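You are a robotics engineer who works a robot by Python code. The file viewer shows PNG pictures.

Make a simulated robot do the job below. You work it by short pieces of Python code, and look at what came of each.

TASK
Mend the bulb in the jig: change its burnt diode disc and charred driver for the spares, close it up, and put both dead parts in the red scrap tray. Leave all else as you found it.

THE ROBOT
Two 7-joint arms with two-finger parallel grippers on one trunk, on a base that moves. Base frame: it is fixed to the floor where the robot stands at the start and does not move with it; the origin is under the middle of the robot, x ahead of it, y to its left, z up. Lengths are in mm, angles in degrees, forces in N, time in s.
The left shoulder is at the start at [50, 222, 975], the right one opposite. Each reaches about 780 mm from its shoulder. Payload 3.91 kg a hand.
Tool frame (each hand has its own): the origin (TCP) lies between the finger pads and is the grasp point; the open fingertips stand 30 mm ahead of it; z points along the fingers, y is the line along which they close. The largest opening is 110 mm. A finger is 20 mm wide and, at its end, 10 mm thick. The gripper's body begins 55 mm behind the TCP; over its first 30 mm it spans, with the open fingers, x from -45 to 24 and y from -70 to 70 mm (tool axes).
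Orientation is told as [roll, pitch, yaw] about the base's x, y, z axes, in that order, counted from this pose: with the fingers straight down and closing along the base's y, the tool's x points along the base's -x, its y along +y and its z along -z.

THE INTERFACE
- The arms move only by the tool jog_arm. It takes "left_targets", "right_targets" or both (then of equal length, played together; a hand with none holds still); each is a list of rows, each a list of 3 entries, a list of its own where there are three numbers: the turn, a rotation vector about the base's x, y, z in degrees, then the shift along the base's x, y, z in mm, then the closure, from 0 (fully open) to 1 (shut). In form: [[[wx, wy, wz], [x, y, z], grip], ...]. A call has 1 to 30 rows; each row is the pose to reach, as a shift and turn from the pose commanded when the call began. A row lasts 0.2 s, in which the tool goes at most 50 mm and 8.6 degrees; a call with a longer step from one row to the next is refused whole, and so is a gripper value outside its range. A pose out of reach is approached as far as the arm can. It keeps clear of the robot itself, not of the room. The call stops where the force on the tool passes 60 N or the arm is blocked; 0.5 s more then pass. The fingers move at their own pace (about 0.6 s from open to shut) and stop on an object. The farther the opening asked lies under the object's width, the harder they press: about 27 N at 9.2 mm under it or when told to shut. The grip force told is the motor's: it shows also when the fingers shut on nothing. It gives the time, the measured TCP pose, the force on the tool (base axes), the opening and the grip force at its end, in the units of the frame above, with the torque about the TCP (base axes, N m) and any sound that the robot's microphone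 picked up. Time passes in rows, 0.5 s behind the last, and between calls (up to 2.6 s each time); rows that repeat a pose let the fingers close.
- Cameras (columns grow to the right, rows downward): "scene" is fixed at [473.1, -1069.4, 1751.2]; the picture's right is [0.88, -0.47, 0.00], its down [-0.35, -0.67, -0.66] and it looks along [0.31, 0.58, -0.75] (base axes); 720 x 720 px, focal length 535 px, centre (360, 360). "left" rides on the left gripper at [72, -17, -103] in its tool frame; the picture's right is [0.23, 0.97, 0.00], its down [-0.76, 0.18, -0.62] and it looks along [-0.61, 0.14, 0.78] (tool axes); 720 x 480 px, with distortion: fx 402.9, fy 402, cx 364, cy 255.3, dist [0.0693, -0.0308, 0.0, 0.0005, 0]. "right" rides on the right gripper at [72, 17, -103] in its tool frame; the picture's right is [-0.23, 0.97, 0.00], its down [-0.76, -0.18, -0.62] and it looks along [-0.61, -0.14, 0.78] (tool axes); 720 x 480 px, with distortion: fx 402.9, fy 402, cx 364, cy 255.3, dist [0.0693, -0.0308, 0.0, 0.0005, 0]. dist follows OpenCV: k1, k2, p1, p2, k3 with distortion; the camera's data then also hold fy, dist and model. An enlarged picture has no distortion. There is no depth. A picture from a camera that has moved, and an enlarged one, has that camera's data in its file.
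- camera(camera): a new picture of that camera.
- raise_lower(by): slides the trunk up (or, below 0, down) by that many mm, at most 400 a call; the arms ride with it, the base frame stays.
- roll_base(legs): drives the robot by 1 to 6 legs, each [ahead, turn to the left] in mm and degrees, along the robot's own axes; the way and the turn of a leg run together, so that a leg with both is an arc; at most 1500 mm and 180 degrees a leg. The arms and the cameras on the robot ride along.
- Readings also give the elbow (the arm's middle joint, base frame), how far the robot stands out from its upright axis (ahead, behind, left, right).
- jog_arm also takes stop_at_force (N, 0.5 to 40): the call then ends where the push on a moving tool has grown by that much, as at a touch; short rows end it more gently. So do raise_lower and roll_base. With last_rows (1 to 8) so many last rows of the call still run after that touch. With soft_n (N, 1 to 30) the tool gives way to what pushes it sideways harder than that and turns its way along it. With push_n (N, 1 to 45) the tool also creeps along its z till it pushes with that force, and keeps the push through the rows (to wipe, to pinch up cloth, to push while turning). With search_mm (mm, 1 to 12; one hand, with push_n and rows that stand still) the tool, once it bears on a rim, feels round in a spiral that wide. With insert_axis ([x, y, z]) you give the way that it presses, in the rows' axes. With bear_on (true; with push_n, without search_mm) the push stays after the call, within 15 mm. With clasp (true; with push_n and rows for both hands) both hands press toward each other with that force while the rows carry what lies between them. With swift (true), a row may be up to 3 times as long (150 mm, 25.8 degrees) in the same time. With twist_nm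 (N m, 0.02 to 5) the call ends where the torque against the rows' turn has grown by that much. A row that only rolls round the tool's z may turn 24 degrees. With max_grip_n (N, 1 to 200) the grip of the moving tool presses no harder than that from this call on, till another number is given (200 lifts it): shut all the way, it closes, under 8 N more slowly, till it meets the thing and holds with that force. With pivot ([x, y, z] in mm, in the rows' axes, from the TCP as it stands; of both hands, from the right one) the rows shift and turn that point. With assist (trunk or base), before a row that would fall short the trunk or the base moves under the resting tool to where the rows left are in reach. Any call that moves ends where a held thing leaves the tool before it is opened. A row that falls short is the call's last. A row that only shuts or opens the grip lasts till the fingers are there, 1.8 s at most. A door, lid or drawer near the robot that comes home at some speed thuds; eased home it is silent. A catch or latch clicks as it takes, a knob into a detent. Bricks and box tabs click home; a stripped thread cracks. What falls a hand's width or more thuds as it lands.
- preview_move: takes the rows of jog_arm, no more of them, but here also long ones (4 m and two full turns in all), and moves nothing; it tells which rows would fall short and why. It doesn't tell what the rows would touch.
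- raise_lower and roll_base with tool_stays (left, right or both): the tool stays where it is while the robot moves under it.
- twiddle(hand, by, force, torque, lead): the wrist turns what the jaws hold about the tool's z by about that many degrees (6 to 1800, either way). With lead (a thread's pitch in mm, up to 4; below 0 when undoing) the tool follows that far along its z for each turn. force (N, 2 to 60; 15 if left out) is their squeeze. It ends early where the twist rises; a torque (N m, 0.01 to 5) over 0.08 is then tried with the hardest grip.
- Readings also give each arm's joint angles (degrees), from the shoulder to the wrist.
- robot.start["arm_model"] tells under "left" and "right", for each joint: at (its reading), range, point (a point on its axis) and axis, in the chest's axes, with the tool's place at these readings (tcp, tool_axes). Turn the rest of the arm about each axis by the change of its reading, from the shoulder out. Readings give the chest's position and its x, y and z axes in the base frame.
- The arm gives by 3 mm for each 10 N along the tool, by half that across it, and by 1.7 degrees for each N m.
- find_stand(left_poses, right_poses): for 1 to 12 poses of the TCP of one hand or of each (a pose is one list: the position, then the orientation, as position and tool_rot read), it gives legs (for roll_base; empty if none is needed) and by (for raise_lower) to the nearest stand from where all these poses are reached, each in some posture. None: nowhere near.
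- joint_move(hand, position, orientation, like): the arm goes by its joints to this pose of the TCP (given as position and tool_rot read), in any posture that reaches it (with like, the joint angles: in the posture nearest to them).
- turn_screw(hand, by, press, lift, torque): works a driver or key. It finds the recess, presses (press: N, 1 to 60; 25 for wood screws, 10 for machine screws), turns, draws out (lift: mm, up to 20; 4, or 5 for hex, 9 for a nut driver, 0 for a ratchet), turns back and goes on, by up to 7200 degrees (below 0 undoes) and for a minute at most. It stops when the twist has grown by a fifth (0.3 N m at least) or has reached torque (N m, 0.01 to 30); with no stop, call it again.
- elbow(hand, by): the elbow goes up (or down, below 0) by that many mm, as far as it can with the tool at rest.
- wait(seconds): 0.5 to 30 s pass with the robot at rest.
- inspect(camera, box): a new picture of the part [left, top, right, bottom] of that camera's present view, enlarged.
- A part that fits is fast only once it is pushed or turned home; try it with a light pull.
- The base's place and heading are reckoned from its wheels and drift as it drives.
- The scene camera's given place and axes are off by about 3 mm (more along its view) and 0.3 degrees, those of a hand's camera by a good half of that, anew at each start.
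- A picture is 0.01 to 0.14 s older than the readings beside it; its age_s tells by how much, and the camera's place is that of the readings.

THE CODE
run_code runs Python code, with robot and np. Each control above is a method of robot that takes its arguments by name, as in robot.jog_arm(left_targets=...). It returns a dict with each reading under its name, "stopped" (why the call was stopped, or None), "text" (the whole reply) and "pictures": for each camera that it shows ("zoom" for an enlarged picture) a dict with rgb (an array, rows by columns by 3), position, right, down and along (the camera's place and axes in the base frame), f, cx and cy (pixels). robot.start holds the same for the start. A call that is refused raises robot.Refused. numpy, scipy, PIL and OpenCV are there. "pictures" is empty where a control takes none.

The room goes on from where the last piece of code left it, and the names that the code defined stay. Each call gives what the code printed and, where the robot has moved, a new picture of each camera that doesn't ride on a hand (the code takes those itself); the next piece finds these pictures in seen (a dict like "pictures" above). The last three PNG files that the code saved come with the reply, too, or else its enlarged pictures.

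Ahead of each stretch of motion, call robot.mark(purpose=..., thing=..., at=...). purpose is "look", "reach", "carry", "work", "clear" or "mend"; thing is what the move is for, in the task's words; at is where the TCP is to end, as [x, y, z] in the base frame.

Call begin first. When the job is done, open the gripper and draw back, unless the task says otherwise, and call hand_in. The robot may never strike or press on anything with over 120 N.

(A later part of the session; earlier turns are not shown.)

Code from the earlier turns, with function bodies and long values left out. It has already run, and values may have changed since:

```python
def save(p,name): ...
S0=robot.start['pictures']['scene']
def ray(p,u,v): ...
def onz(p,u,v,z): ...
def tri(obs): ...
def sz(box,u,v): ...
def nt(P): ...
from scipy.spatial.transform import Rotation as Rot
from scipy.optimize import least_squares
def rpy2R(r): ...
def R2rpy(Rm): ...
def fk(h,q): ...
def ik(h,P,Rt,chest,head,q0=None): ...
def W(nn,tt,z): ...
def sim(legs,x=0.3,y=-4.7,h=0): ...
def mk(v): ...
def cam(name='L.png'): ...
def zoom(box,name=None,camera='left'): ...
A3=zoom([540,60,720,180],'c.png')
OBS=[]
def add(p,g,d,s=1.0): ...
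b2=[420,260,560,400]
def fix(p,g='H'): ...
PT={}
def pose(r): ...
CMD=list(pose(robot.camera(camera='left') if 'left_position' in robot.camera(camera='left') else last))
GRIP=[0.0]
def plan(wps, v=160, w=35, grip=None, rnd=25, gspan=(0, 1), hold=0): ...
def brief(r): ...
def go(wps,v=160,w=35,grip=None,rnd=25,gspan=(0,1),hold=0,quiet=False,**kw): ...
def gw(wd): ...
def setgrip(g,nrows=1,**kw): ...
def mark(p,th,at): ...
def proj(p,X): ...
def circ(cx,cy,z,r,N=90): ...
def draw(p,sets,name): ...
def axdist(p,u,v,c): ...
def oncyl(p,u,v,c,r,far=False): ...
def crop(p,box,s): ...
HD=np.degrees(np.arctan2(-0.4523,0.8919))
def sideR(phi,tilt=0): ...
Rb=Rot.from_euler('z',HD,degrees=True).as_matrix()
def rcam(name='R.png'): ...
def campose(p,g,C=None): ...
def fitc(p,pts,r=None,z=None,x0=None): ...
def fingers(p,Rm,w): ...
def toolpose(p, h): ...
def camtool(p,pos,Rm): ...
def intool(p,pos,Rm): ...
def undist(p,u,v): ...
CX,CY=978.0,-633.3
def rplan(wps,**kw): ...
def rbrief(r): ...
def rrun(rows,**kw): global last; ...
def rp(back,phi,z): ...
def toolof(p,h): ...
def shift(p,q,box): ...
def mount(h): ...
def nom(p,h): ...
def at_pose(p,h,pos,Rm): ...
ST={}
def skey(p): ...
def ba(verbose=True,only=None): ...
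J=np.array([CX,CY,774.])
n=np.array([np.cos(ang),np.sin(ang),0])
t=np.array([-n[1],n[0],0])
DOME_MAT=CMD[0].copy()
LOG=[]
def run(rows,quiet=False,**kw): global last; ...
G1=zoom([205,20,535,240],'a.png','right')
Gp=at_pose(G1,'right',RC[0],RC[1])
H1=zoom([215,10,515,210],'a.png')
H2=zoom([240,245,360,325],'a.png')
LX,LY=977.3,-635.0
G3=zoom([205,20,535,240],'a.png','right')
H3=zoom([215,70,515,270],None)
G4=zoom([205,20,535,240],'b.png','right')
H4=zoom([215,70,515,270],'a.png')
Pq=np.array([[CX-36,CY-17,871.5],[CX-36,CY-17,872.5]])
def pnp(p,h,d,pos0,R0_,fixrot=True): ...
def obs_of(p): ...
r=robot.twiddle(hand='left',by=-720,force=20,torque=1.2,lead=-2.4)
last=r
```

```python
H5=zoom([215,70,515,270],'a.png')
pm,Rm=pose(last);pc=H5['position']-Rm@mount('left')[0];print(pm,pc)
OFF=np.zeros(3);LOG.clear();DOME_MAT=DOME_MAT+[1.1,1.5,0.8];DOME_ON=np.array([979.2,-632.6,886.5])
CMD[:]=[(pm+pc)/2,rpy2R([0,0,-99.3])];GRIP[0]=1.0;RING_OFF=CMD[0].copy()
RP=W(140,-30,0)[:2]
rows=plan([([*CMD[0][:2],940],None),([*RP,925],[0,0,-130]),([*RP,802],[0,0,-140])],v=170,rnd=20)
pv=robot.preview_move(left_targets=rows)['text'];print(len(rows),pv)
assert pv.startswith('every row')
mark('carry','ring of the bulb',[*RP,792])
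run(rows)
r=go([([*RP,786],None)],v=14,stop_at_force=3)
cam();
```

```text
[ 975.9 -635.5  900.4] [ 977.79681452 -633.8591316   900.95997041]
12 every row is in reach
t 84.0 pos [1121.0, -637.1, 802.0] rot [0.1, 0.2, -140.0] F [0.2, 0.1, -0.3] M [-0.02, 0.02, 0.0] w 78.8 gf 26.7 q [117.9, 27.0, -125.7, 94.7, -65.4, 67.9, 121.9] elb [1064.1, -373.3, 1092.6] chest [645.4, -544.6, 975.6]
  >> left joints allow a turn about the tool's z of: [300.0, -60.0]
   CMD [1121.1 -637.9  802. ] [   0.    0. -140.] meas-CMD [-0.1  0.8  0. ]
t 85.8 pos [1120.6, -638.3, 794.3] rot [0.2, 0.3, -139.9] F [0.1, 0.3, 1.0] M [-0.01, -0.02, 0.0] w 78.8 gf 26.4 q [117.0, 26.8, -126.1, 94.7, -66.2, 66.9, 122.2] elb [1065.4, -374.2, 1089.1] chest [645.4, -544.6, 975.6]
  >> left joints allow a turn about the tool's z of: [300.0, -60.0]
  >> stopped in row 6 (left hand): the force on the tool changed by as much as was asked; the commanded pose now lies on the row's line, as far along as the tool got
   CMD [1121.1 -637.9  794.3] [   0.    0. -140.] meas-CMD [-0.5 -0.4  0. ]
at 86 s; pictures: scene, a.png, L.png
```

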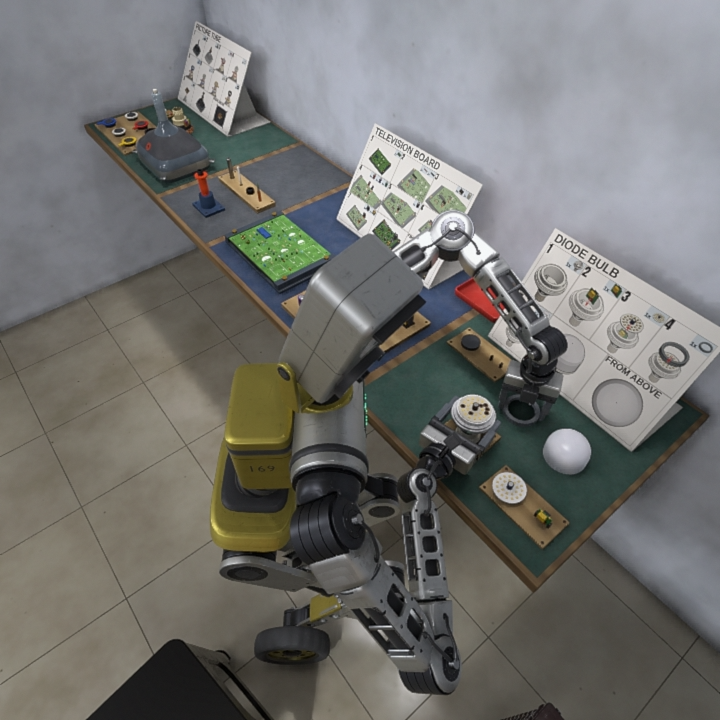

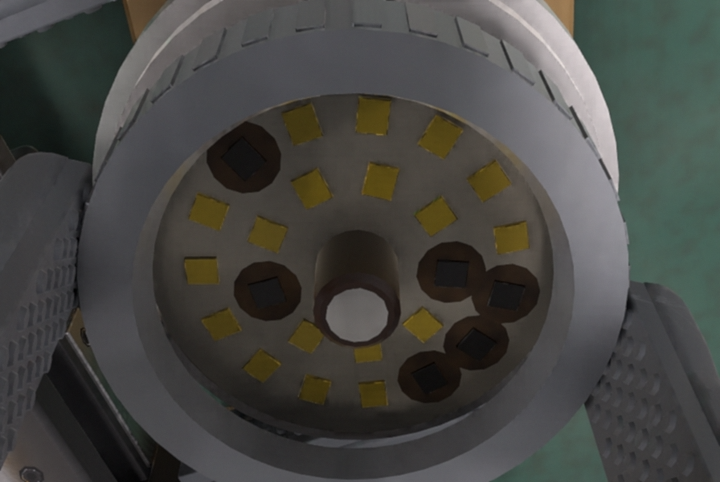

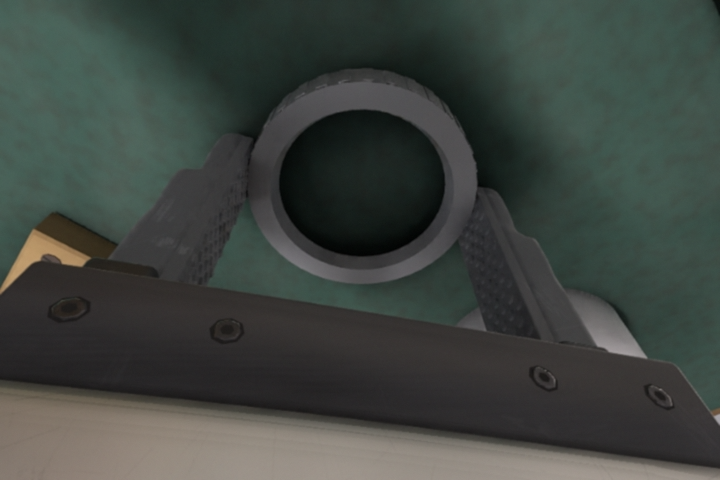

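```python
RING_MAT=CMD[0].copy()
G6=zoom([205,60,535,280],'a.png','right');G6s=zoom([435,370,515,450],'b.png','scene')
mark('clear','ring of the bulb',[*RP,850])
setgrip(gw(92),quiet=True)
AX=np.array([978.2,-633.5])
mark('reach','burnt diode disc',[*AX,899.5])
go([([*RP,935],None),([*AX,945],None),([*AX,922],None)],v=170,rnd=35,grip=gw(34),gspan=(0.15,1))
H6=zoom([215,30,515,230],'c.png')
```

```text
t 89.1 pos [978.4, -633.3, 922.0] rot [0.1, 0.1, -139.8] F [0.7, 0.8, 0.6] M [0.0, 0.0, 0.0] w 33.4 gf 0.1 q [137.4, 26.2, -114.3, 114.4, -51.1, 75.2, 140.7] elb [1012.4, -352.5, 1172.9] chest [645.4, -544.6, 975.6]
  >> left joints allow a turn about the tool's z of: [330.0, -60.0]
   CMD [ 978.2 -633.5  922. ] [   0.    0. -140.] meas-CMD [0.2 0.2 0. ]
at 89 s; pictures: scene, a.png, b.png, c.png
```

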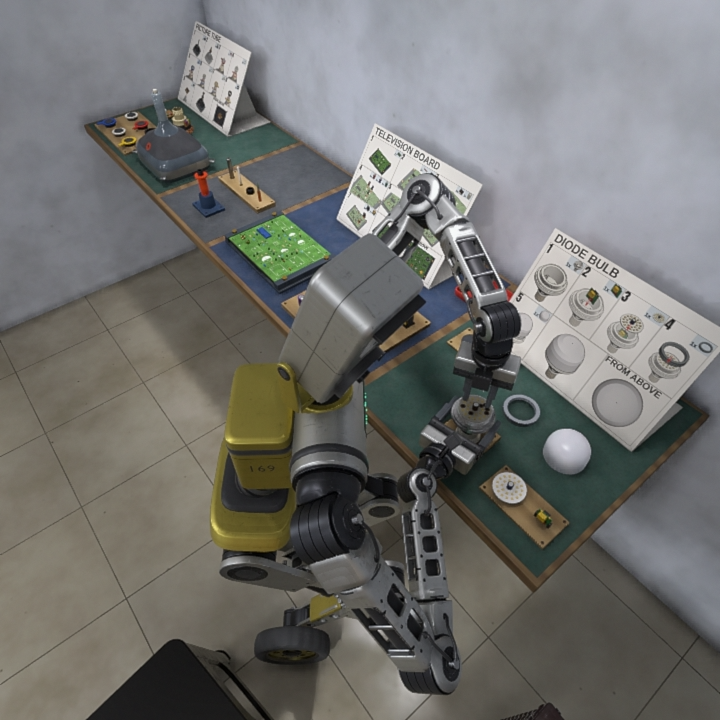

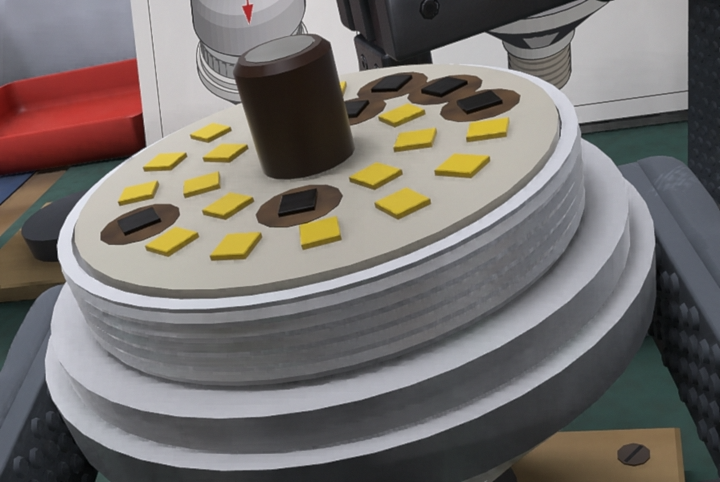

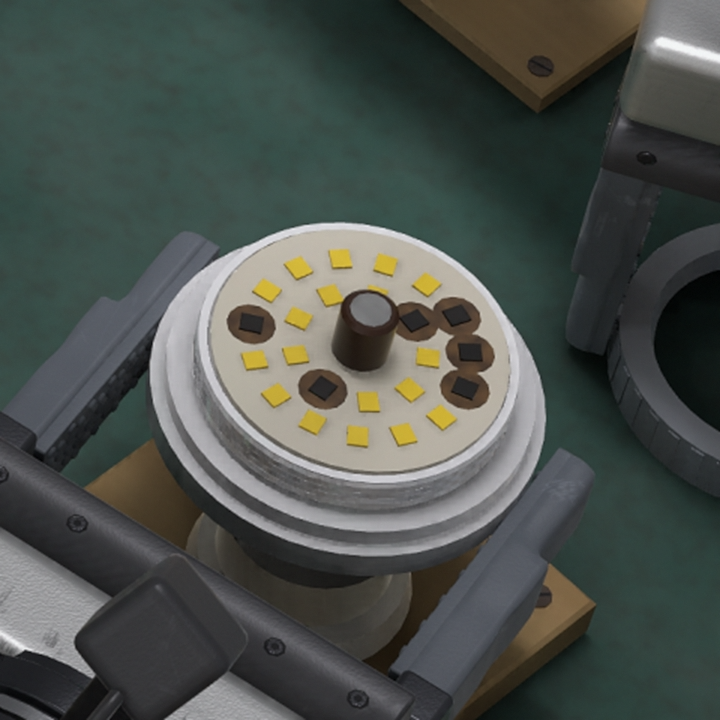

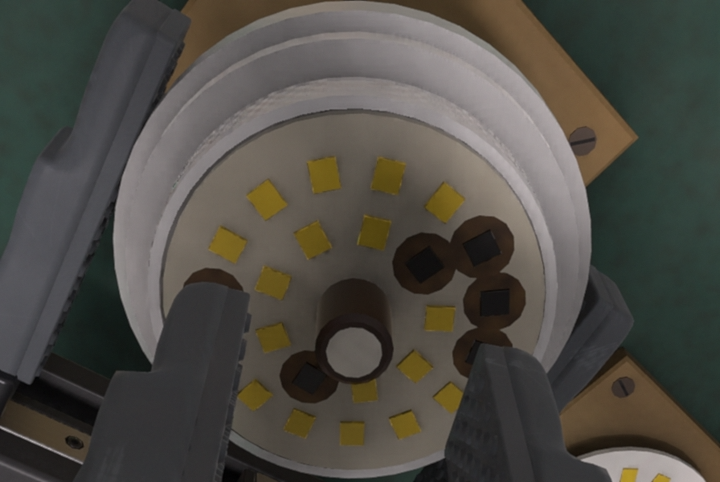

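```python
d6=dict(o_k=(354,352.5),o_A=(309,377),o_D=(494,301),o_E=(482,247),J_fr=(582,141),S_fl=(623.5,387))
add(H6,'H',d6,1.5)
pp,e=pnp(H6,'left',d6,CMD[0],toolof(H6,'left')[1]);print(pp,e,pp-CMD[0])
d5=dict(o_k=(357,315),o_A=(267,293),o_B=(243,157),o_C=(429,377),o_D=(477,343),o_E=(505,294))
print('ring off pose',pnp(H5,'left',d5,RING_OFF,toolof(H5,'left')[1]),RING_OFF)
dd=np.clip((pp-CMD[0])[:2],-1,1)*0.7
go([([*(AX-dd),899.5],None)],v=60,quiet=True)
r=setgrip(1.0);rbrief(r)
DISC_ON=CMD[0].copy()
H7=zoom([215,70,515,270],'c.png')
mark('work','burnt diode disc',[*AX,912])
r=go([(CMD[0]+[0,0,13],None)],v=20,stop_at_force=25);rbrief(r)
G7=zoom([205,20,535,240],'a.png','right')
```

```text
[ 979.5  -631.77  922.22] 1.1 [1.3  1.73 0.22]
ring off pose (array([ 977.68, -632.98,  901.47]), np.float64(1.0)) [ 976.84840726 -634.6795658   900.67998521]
t 90.9 pos [977.9, -633.6, 897.8] rot [0.1, 0.1, -139.9] F [-0.6, 0.2, 0.2] M [0.02, -0.04, 0.02] w 11.5 gf 27.4 q [135.5, 25.6, -115.9, 116.2, -53.8, 72.0, 142.2] elb [1019.8, -358.6, 1168.1] chest [645.4, -544.6, 975.6]
  >> left_mean force: [-0.07, 0.26, 0.42]
  >> right_mean force: [-0.06, -0.01, 0.23]
  >> left joints allow a turn about the tool's z of: [330.0, -60.0]
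   CMD [ 977.5 -634.2  899.5] [   0.    0. -140.] meas-CMD [ 0.4  0.6 -1.7]
  RIGHT pos [966.8, -638.6, 837.7] axes z [0.921 0.389 0.001] y [ 0.389 -0.921 -0.001] F [0.6, 0.3, 0.2] M [0.0, -0.01, 0.01] w 87.9 gf 26.7 q [35.9, 31.8, -78.5, 137.1, -28.7, -45.8, -114.5] elb [666.8, -961.3, 764.0]
t 92.3 pos [977.7, -634.0, 911.1] rot [0.1, 0.1, -139.9] F [-0.2, -0.6, -0.3] M [0.02, 0.01, -0.02] w 11.5 gf 27.5 q [136.5, 26.0, -114.7, 115.2, -52.3, 73.9, 141.5] elb [1016.9, -355.6, 1172.4] chest [645.4, -544.6, 975.6]
  >> left joints allow a turn about the tool's z of: [330.0, -60.0]
   CMD [ 977.5 -634.2  912.5] [   0.    0. -140.] meas-CMD [ 0.2  0.2 -1.4]
  RIGHT pos [966.8, -638.6, 837.7] axes z [0.921 0.389 0.001] y [ 0.389 -0.921 -0.001] F [0.0, -1.4, 0.3] M [-0.01, -0.01, 0.0] w 87.9 gf 27.0 q [35.9, 31.8, -78.5, 137.0, -28.7, -45.8, -114.5] elb [666.8, -961.3, 764.0]
at 92 s; pictures: scene, c.png, a.png
```

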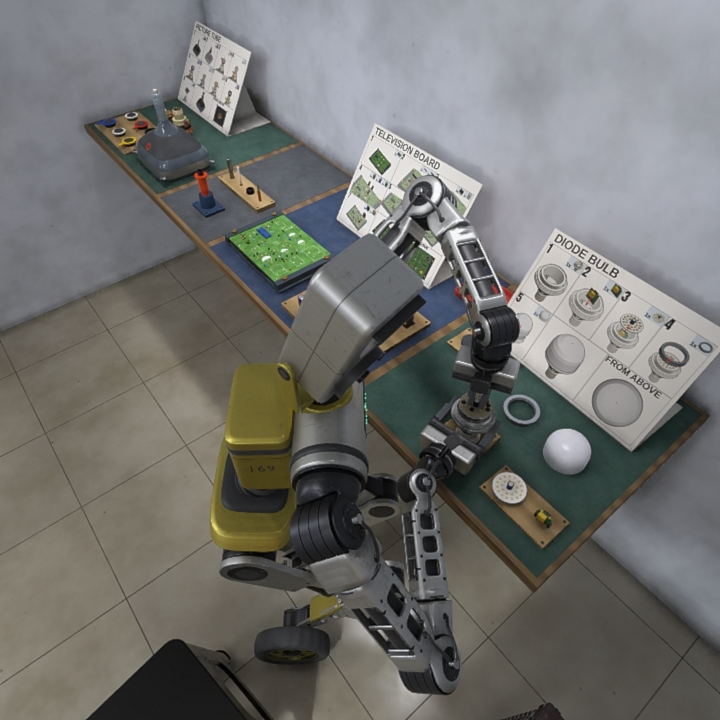

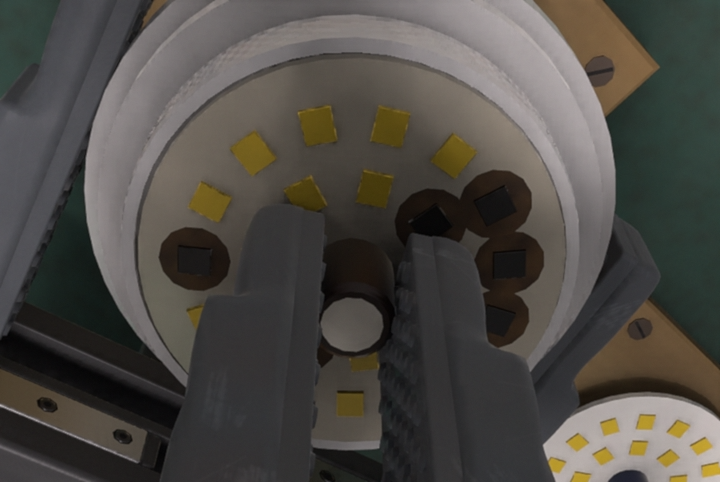

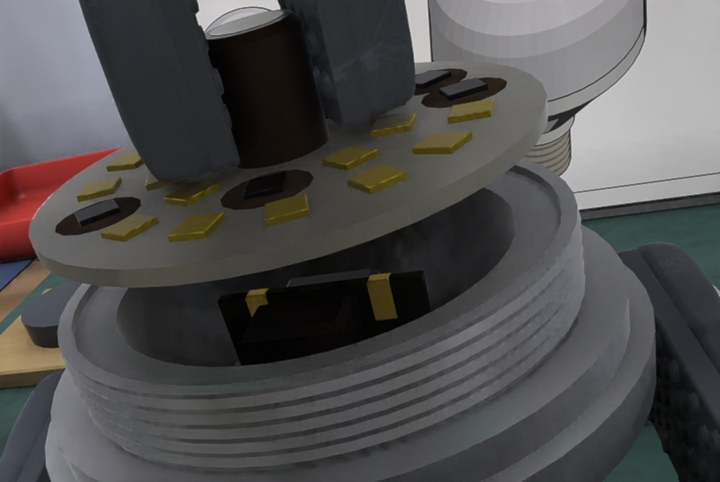

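```python
d7=dict(o_k=(352,324),o_B=(195,260),o_D=(510,264),o_E=(496,204),J_fr=(599,70),S_fl=(640,328.5))
print(pnp(H7,'left',d7,DISC_ON,toolof(H7,'left')[1]),DISC_ON);add(H7,'H',d7,1.5)
pS=fix(S0,'S')
print('tray',[nt(onz(pS,*sz(b2,*q),778)) for q in [(178,145),(318,63),(388,304)]],[nt(onz(pS,*sz(b2,*q),760)) for q in [(178,182),(383,329)]])
print('card',nt(onz(pS,*sz(b2,350,394),760)),nt(onz(fix(A3),597,358,762)),nt(onz(pS,632,451,760)),'tv',nt(onz(pS,*sz(b2,47,150),760)),nt(onz(pS,*sz(b2,292,8),760)))
print('back edge',nt(onz(pS,*sz(b2,500,138),760)))
CH=np.array(last['chest position'])
for tt,yaw in ((255,-85),(310,-85)):
    q,e=ik('left',W(362,tt,800),rpy2R([0,0,yaw]),CH,HD,[100,45,-110,60,-80,80,100]);print(q.round(0),round(e,1),nt(Rb@fk('left',q)[2][3]+CH))
```

```text
(array([ 978.94, -632.95,  899.45]), np.float64(1.1)) [ 977.5 -634.2  899.5]
tray [array([308., 347., 778.]), array([415., 347., 778.]), array([305., 197., 778.])] [array([304., 339., 760.]), array([306., 197., 760.])]
card [260. 177. 760.] [260. 178. 762.] [ 249. -243.  760.] tv [267. 401. 760.] [457. 402. 760.]
back edge [464. 256. 760.]
[ 106.   66. -112.   71.  -82.   86.  125.] 0.0 [ 129.  424. 1007.]
[ 107.   73. -111.   71.  -84.   88.  119.] 0.0 [ 112.  455. 1000.]
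at 92 s; pictures: none, as the robot has not moved
```

```python
rows=plan([([*CMD[0][:2],935],None),(W(215,235,905),[0,0,-95]),(W(360,254,850),[0,0,-80])],v=200,rnd=45)
pv=robot.preview_move(left_targets=rows)['text'];print(len(rows),pv)
assert pv.startswith('every row')
mark('carry','burnt diode disc',W(360,254,799))
run(rows)
L9=cam();G8=zoom([205,60,535,280],'a.png','right');G8s=zoom([435,370,515,450],'b.png','scene')
```

```text
15 every row is in reach
t 95.9 pos [1286.7, -319.3, 849.0] rot [0.4, 0.2, -80.0] F [0.9, -0.6, 0.2] M [0.0, 0.04, -0.02] w 11.5 gf 26.9 q [120.7, 63.9, -124.1, 70.2, -76.1, 88.6, 129.0] elb [1023.1, -195.9, 1039.6] chest [645.8, -543.5, 974.8]
  >> left joints allow a turn about the tool's z of: [300.0, -40.0]
   CMD [1287.1 -319.3  850. ] [  0.   0. -80.] meas-CMD [-0.4 -0.  -1. ]
at 96 s; pictures: scene, L.png, a.png, b.png
```

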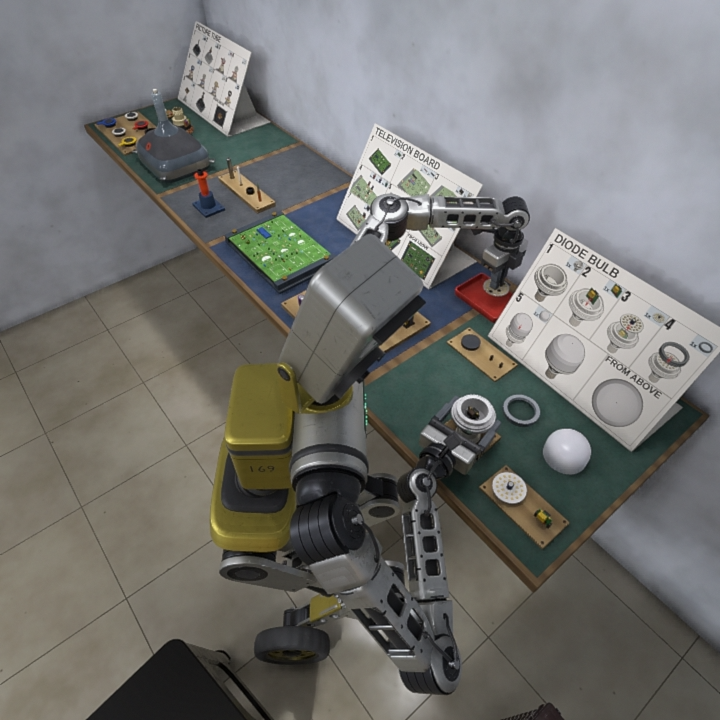

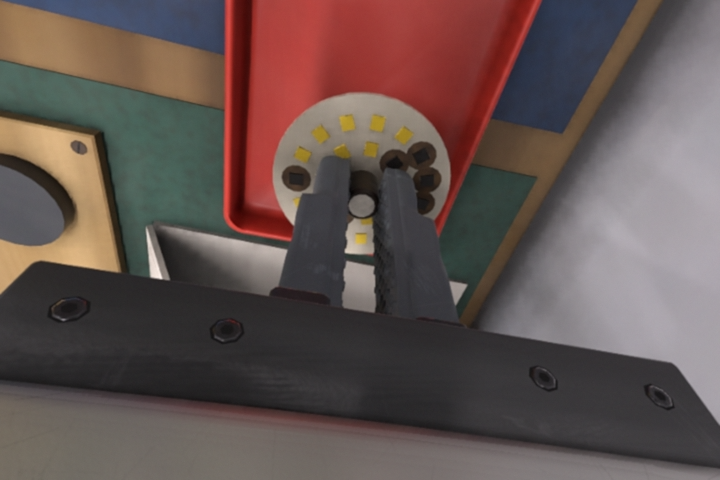

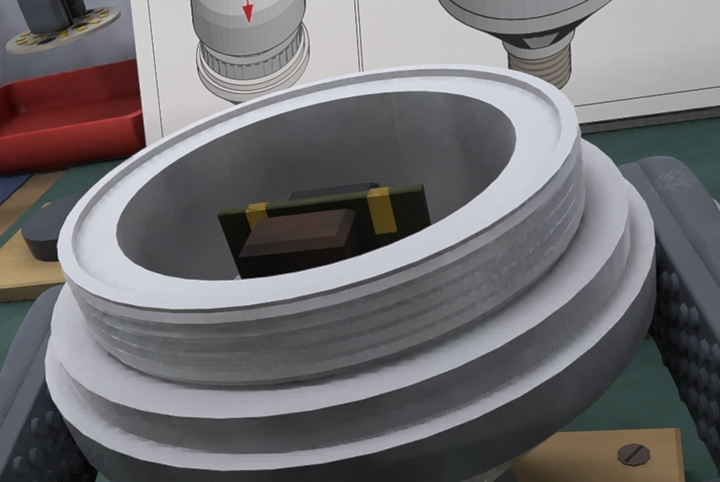

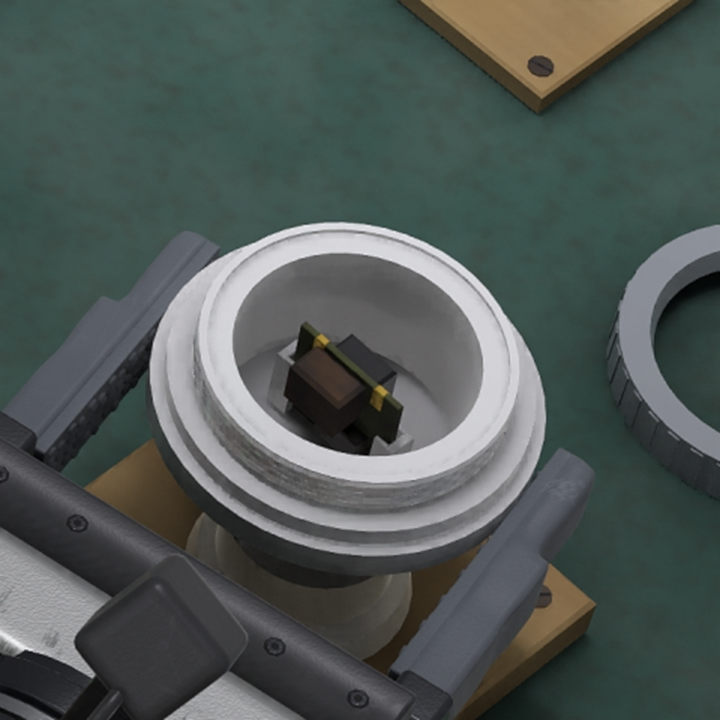

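```python
p9=fix(L9)
tr=[nt(onz(p9,*q,778)) for q in [(226,100),(228,225),(290,239),(492,120)]];print(tr,nt(onz(p9,148,226,762)))
assert 295<tr[0][0]<318 and 402<tr[3][0]<425 and tr[2][1]<208
go([(W(360,252,808),None)],v=110,quiet=True)
r=go([(W(360,252,790),None)],v=14,stop_at_force=3)
cam();
```

```text
[array([302., 260., 778.]), array([304., 197., 778.]), array([336., 195., 778.]), array([414., 277., 778.])] [257. 174. 762.]
t 98.8 pos [1287.2, -320.8, 798.3] rot [0.3, 0.2, -80.1] F [0.6, 0.8, 0.6] M [0.0, 0.03, 0.01] w 11.5 gf 27.5 q [112.6, 65.1, -121.5, 71.6, -78.0, 82.6, 130.0] elb [1026.9, -195.1, 1019.2] chest [645.8, -543.6, 975.3]
  >> left joints allow a turn about the tool's z of: [300.0, -40.0]
  >> stopped in row 6 (left hand): the force on the tool changed by as much as was asked; the commanded pose now lies on the row's line, as far along as the tool got
   CMD [1287.4 -321.3  798.3] [  0.   0. -80.] meas-CMD [-0.2  0.5  0. ]
at 99 s; pictures: scene, L.png
```

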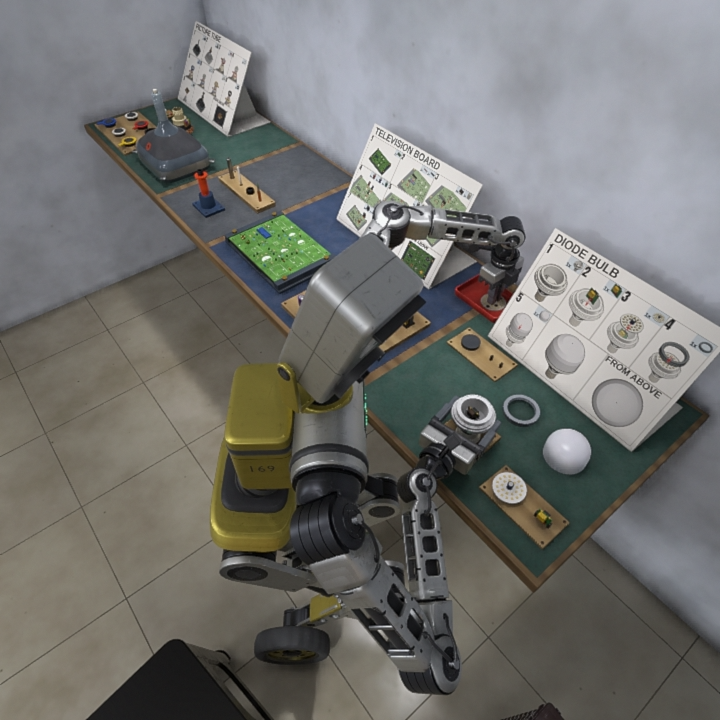

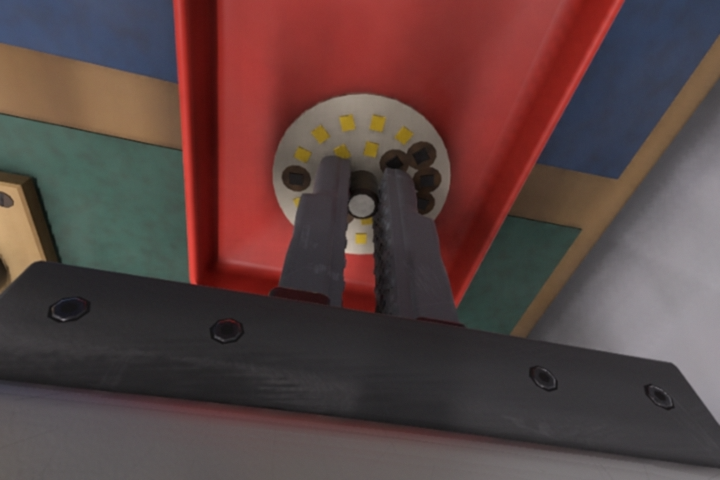

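```python
def fixs(p,g):
    q=fix(p,g);e=ST.get(skey(p))
    if e is not None:
        Rd=Rot.from_rotvec(np.radians(e[3:])).as_matrix();q.update(position=q['position']+e[:3],right=Rd@q['right'],down=Rd@q['down'],along=Rd@q['along'])
    return q
def RCAM(p):
    q=dict(p);g=fixs(G1,'R');q.update({k:g[k] for k in('position','right','down','along')});return q
Xs=[tri([(RCAM(G8),*a_),(fix(G8s,'S'),*b_)]) for a_,b_ in [((218,209),(304,323)),((423,185),(402,406)),((256,205),(322,337)),((378,190),(381,390))]]
print(Xs);dv=Xs[0][0]-Xs[1][0];print(np.degrees(np.arctan2(dv[1],dv[0])),np.linalg.norm(dv))
mark('clear','burnt diode disc',W(360,254,850))
setgrip(gw(28),quiet=True)
rows=plan([(W(360,256,865),None),(W(200,245,925),[0,0,-105]),([*AX,950],[0,0,103]),([*AX,915],[0,0,100.3])],v=200,w=40,rnd=45)
pv=robot.preview_move(left_targets=rows)['text'] if len(rows)<=30 else 'long';print(len(rows),pv)
```

```text
[(array([ 974.1610352 , -619.47103633,  861.42573302]), [0.05, 0.05]), (array([ 980.31034336, -648.32869936,  860.78050308]), [0.11, 0.11]), (array([ 975.78046058, -624.56212873,  860.99273225]), [0.17, 0.17]), (array([ 978.577622  , -642.63223956,  861.15332125]), [0.0, 0.0])]
102.02929398517925 29.51262488597179
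29 every row is in reach
at 99 s; pictures: scene
```

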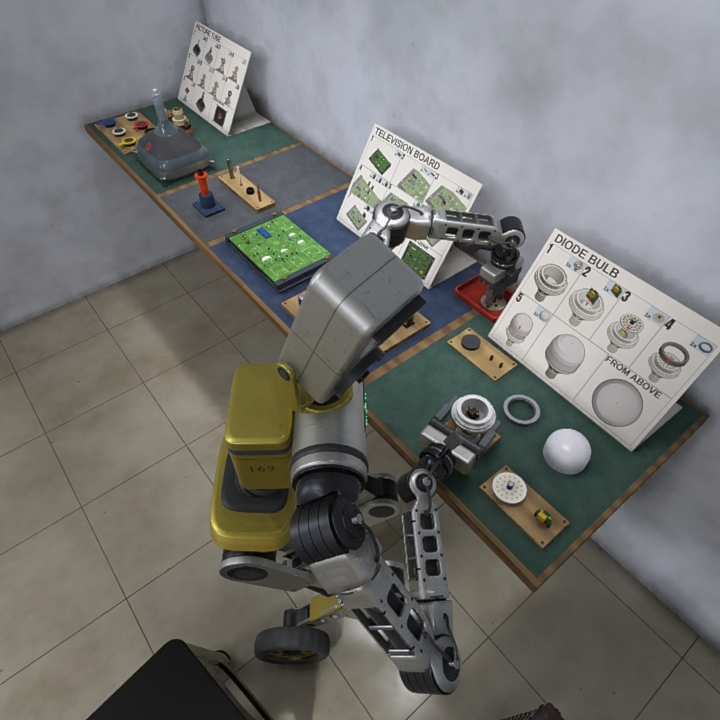

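```python
mark('reach','charred driver',[*AX,878])
run(rows)
L10=cam();H8=zoom([260,80,470,220],'a.png');G9=zoom([205,0,535,220],'b.png','right')
```

```text
t 105.6 pos [977.2, -634.0, 915.0] rot [0.2, -0.1, 100.4] F [-0.2, 0.3, -0.1] M [0.01, 0.0, -0.01] w 28.5 gf 0.0 q [117.6, 30.4, -93.5, 114.7, -64.0, 89.7, 30.8] elb [1060.8, -357.2, 1095.7] chest [645.8, -543.5, 974.7]
  >> left joints allow a turn about the tool's z of: [210.0, -180.0]
   CMD [ 978.2 -633.5  915. ] [  0.    0.  100.3] meas-CMD [-1.  -0.5  0. ]
at 106 s; pictures: scene, L.png, a.png, b.png
```

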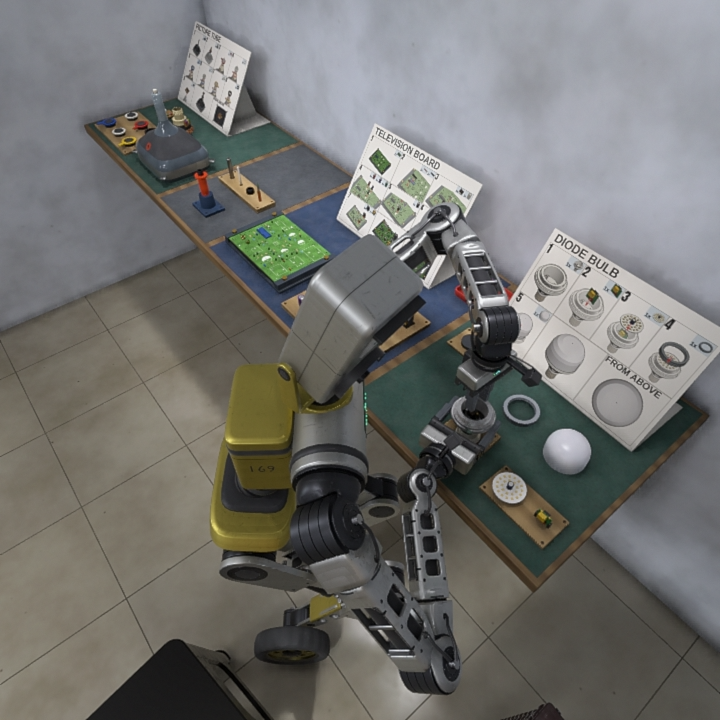

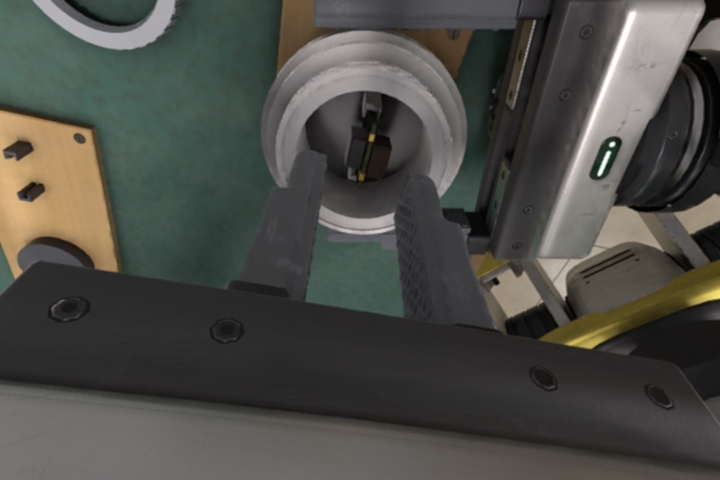

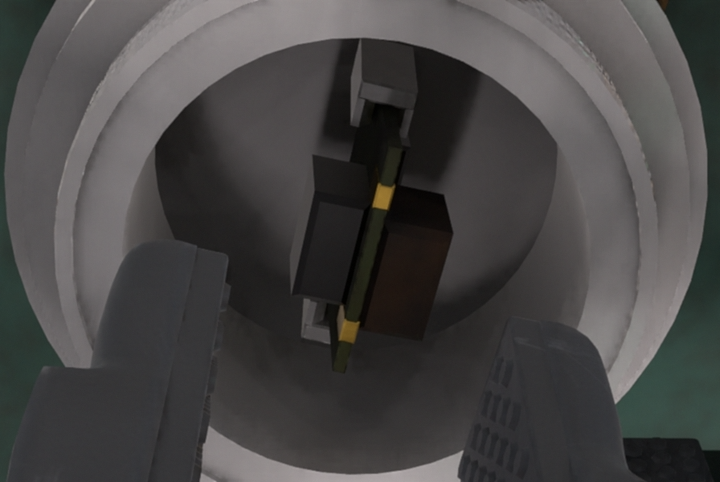

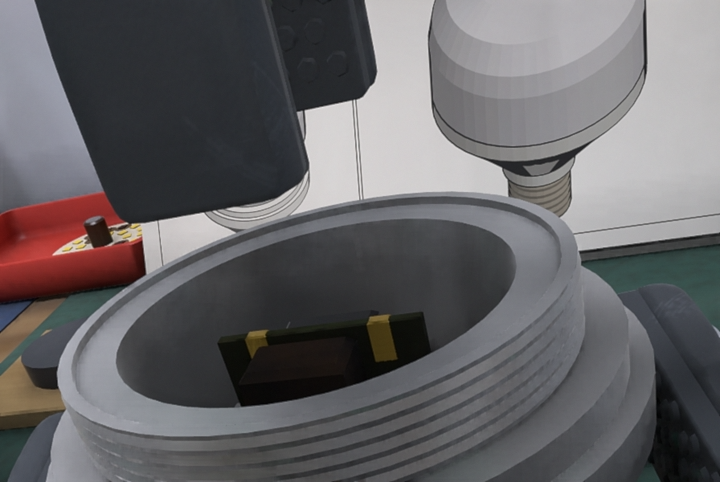

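```python
def enh(p,gam=0.6,lo=0,gain=1.0):
    q=dict(p);q['rgb']=np.clip(255*np.clip((p['rgb'].astype(float)-lo)*gain/255,0,1)**gam,0,255).astype(np.uint8);return q
H9=zoom([290,82,455,192],None);save(enh(H9,0.7,5,1.8),'a.png')
def TL(p): return fix(nom(p,'left'),'H')
T8=TL(H8)
for nm,z,qs in [('board',54,[(389,147),(403,148),(333,371),(346,373)]),('sink',55,[(315,190),(291,293),(341,302)]),('trafo',55,[(386,221),(453,232),(423,340),(365,328)])]:
    print(nm,[onz(T8,*q,z)[:2].round(1).tolist() for q in qs])
cav=[(360,37),(220,75),(135,195),(588,280),(540,112),(350,474),(240,446)]
for z in (49,50,51,52): print(z,fitc(T8,cav,z=z,x0=[0,0,28]))
for nm,a_,b_ in [('trafo front top -t',(350,235),(336,406)),('trafo front top +t',(248,243),(292,366)),('sink far -t',(375,182),(396,372)),('sink far +t',(292,192),(352,334))]:
    X,e=tri([(RCAM(G8),*a_),(fix(G8s,'S'),*b_)]);print(nm,X.round(1),e,((X-J)@n).round(1),((X-J)@t).round(1))
```

```text
board [[15.1, 0.9], [15.4, 2.5], [-14.6, 0.9], [-14.5, 2.6]]
sink [[7.8, -6.2], [-5.7, -6.3], [-5.5, -0.1]]
trafo [[6.0, 2.8], [6.5, 10.9], [-8.3, 11.2], [-8.3, 3.6]]
49 (array([ 0.88,  0.52, 27.51]), np.float64(0.37))
50 (array([ 0.41,  0.63, 27.7 ]), np.float64(0.37))
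51 (array([-0.06,  0.74, 27.88]), np.float64(0.37))
52 (array([-0.52,  0.85, 28.06]), np.float64(0.37))
trafo front top -t [ 967.7 -641.9  860.5] [0.82, 0.82] -11.7 -6.6
trafo front top +t [ 965.5 -628.1  860.6] [0.6, 0.6] -11.4 7.3
sink far -t [ 985.7 -639.   858.9] [0.13, 0.13] 6.6 -7.0
sink far +t [ 983.3 -626.2  859.1] [0.2, 0.2] 6.5 6.1
at 106 s; pictures: a.png
```

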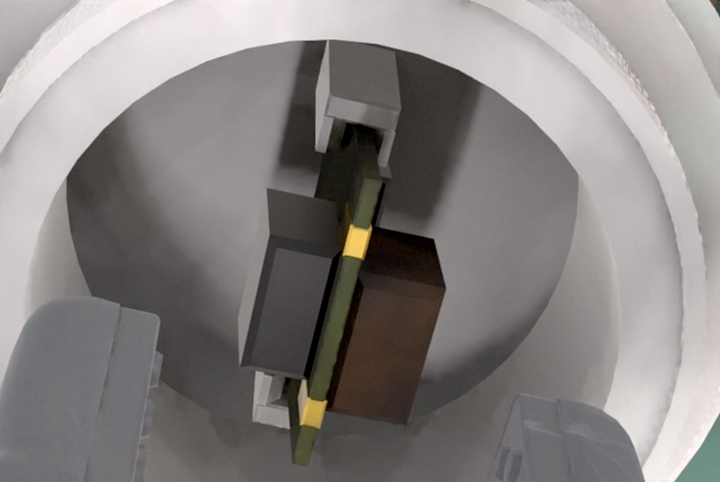

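```python
P0=CMD[0]-2.3*n
go([([*P0[:2],903],None),([*P0[:2],880],None)],v=25,rnd=3,grip=gw(24),stop_at_force=5)
H10=zoom([260,110,470,250],None);save(enh(H10,0.7,5,1.8),'a.png')
if not last['stopped']:
    r=setgrip(1.0);rbrief(r)
    DRV_ON=CMD[0].copy()
    H11=zoom([260,110,470,250],None);save(enh(H11,0.7,5,1.8),'b.png');H11w=zoom([185,20,545,260],None)
    G11=zoom([205,0,535,220],'c.png','right')
```

```text
t 108.2 pos [976.5, -633.5, 878.9] rot [0.2, -0.1, 100.4] F [0.7, 0.6, 0.1] M [0.01, 0.01, 0.02] w 24.5 gf 0.0 q [114.1, 30.4, -96.1, 117.6, -68.6, 86.1, 32.6] elb [1067.9, -359.0, 1080.7] chest [645.8, -543.5, 974.7]
  >> left joints allow a turn about the tool's z of: [210.0, -180.0]
   CMD [ 975.9 -633.9  880. ] [  0.    0.  100.3] meas-CMD [ 0.6  0.4 -1.1]
t 108.8 pos [976.4, -633.5, 878.9] rot [0.2, -0.1, 100.4] F [0.6, 1.2, 0.6] M [0.01, -0.01, 0.0] w 16.4 gf 27.3 q [114.1, 30.4, -96.1, 117.6, -68.6, 86.1, 32.6] elb [1067.9, -359.0, 1080.7] chest [645.8, -543.5, 974.7]
  >> left_mean force: [0.17, -0.22, 0.22]
  >> right_mean force: [-0.33, 0.02, 0.16]
  >> left joints allow a turn about the tool's z of: [210.0, -180.0]
   CMD [ 975.9 -633.9  880. ] [  0.    0.  100.3] meas-CMD [ 0.5  0.4 -1.1]
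  RIGHT pos [966.8, -638.6, 837.7] axes z [0.921 0.389 0.001] y [ 0.389 -0.921 -0.001] F [-0.6, -0.5, -0.3] M [-0.02, 0.03, 0.01] w 87.9 gf 27.5 q [36.0, 31.7, -78.5, 137.2, -28.5, -46.0, -114.6] elb [665.2, -962.0, 766.3]
at 109 s; pictures: scene, a.png, b.png, c.png
```

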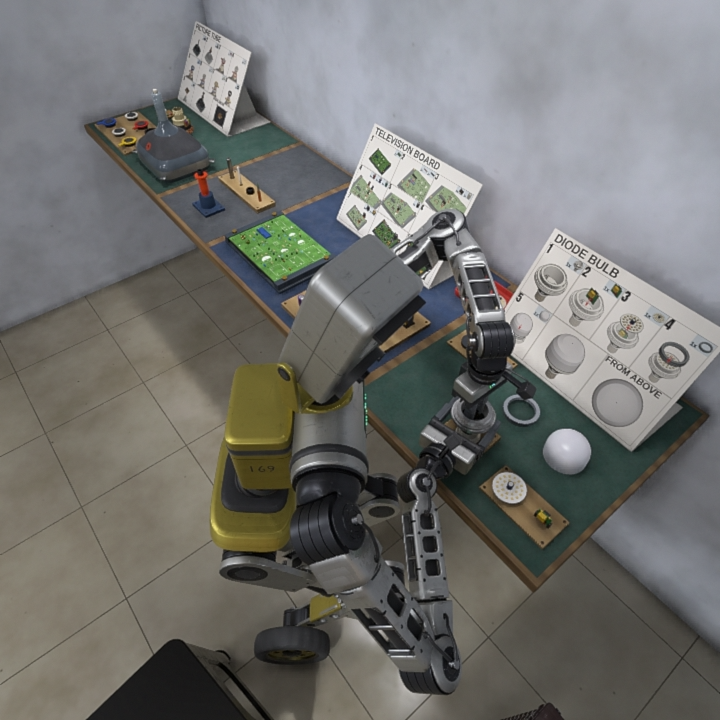

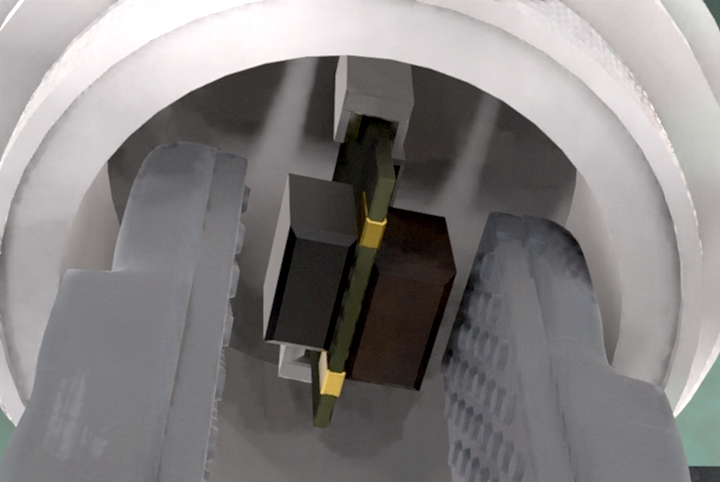

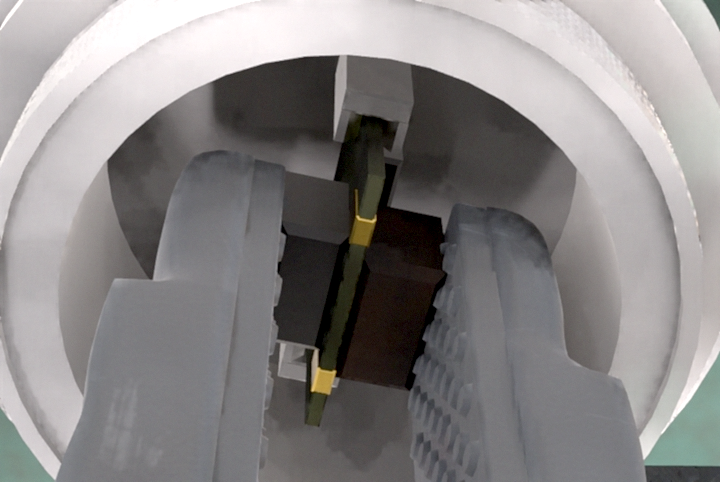

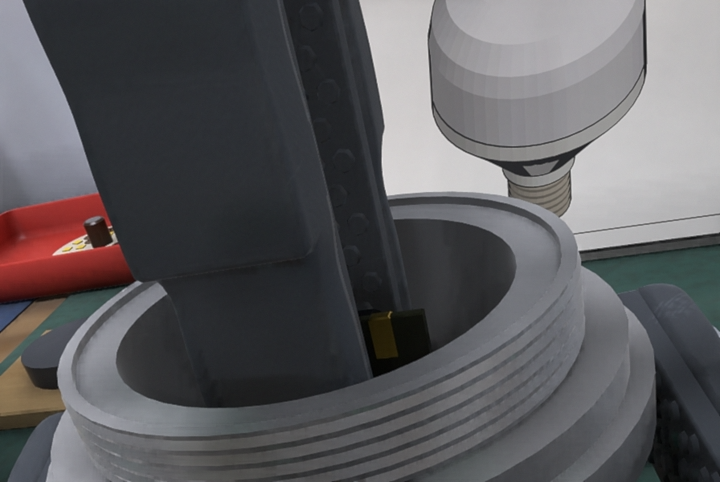

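```python
mark('work','charred driver',CMD[0]+[0,0,22])
r=go([(CMD[0]+[0,0,22],None)],v=24,stop_at_force=25);rbrief(r)
H12=zoom([260,110,470,250],None);save(enh(H12,0.7,5,1.8),'b.png');H12w=zoom([185,20,545,260],'a.png');DRV_UP=CMD[0].copy()
```

```text
t 110.7 pos [975.5, -633.2, 901.4] rot [0.2, -0.1, 100.4] F [0.2, -0.8, 0.0] M [-0.02, -0.03, 0.04] w 16.4 gf 27.1 q [116.0, 30.4, -94.0, 116.1, -65.7, 88.7, 31.8] elb [1066.2, -358.6, 1090.4] chest [645.8, -543.5, 974.7]
  >> left joints allow a turn about the tool's z of: [210.0, -180.0]
   CMD [ 975.9 -633.9  902. ] [  0.    0.  100.3] meas-CMD [-0.4  0.7 -0.6]
  RIGHT pos [966.8, -638.6, 837.7] axes z [0.921 0.389 0.001] y [ 0.389 -0.921 -0.001] F [-0.3, -0.4, -0.2] M [0.0, 0.0, 0.01] w 87.9 gf 26.5 q [36.0, 31.7, -78.5, 137.2, -28.4, -46.0, -114.6] elb [665.2, -962.0, 766.3]
at 111 s; pictures: scene, b.png, a.png
```

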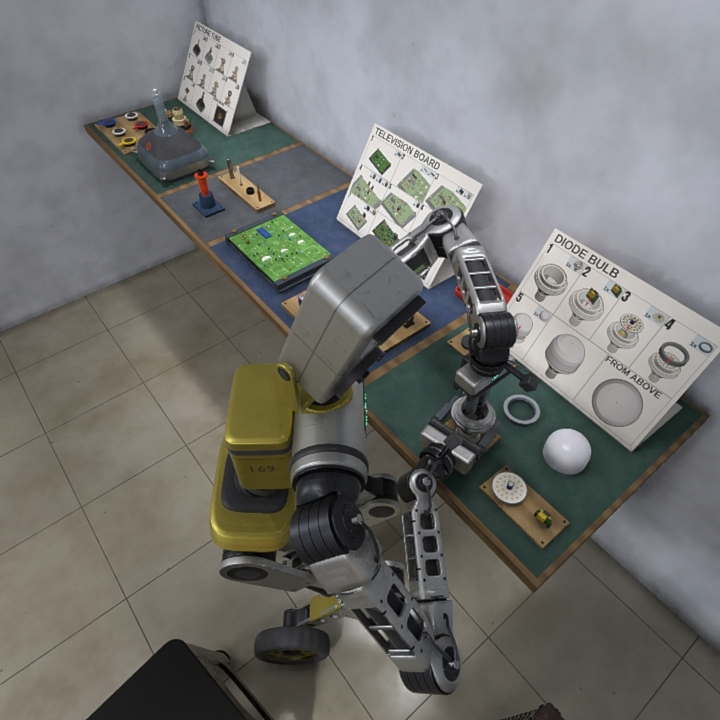

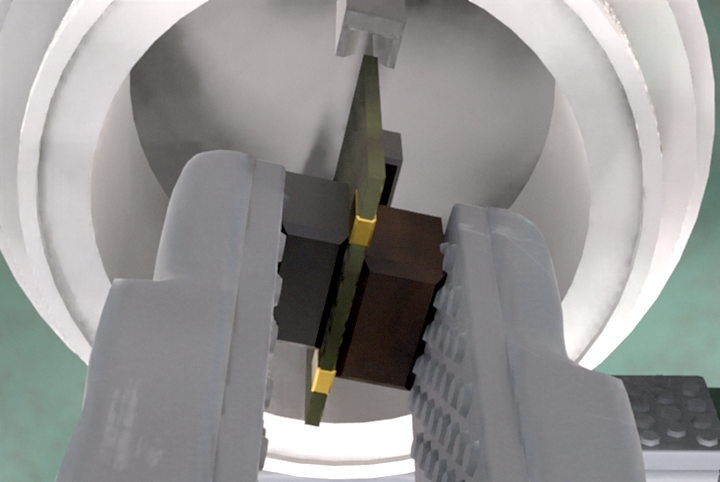

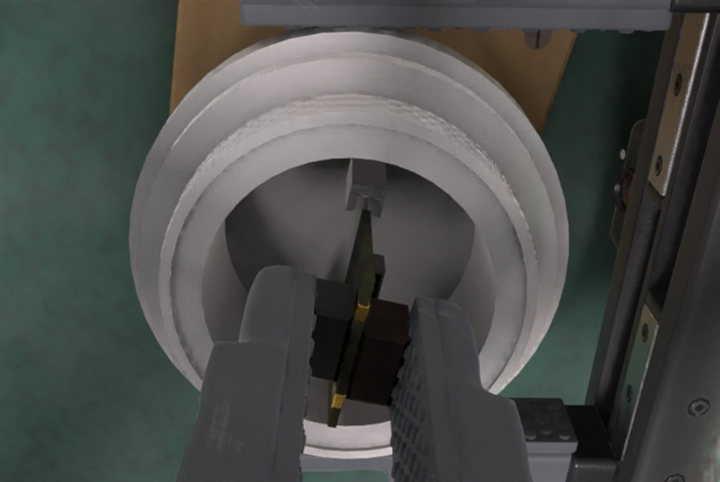

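```python
H12t=zoom([305,85,425,165],None)
rows=plan([([*CMD[0][:2],950],None),(W(215,285,915),None),(W(364,311,870),None),(W(364,311,822),None)],v=200,rnd=28)
pv=robot.preview_move(left_targets=rows)['text'];print(len(rows),pv)
assert pv.startswith('every row')
mark('carry','charred driver',W(364,311,812))
run(rows)
r=go([(W(364,311,804),None)],v=14,stop_at_force=3)
cam();G12=zoom([205,60,535,280],'a.png','right');G12s=zoom([445,385,505,445],'b.png','scene')
```

```text
18 every row is in reach
t 114.8 pos [1280.2, -261.4, 822.6] rot [0.0, 0.1, 100.3] F [0.2, -0.1, 0.2] M [-0.03, 0.01, -0.01] w 16.4 gf 26.8 q [104.7, 73.0, -102.9, 69.7, -86.4, 92.8, -56.4] elb [1010.6, -164.3, 998.6] chest [645.8, -543.5, 974.5]
  >> left joints allow a turn about the tool's z of: [110.0, -220.0]
   CMD [1280.9 -262.5  822. ] [  0.    0.  100.3] meas-CMD [-0.7  1.1  0.6]
t 116.5 pos [1279.1, -262.0, 813.8] rot [0.1, 0.1, 100.4] F [-0.4, -0.1, 1.0] M [-0.01, -0.01, -0.02] w 16.4 gf 26.5 q [103.6, 73.1, -102.9, 69.8, -86.3, 91.5, -56.4] elb [1008.3, -166.5, 993.0] chest [645.7, -543.6, 974.4]
  >> left joints allow a turn about the tool's z of: [110.0, -230.0]
  >> stopped in row 6 (left hand): the force on the tool changed by as much as was asked; the commanded pose now lies on the row's line, as far along as the tool got
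   CMD [1280.9 -262.5  813.8] [  0.    0.  100.3] meas-CMD [-1.8  0.5  0. ]
at 117 s; pictures: scene, L.png, a.png, b.png
```

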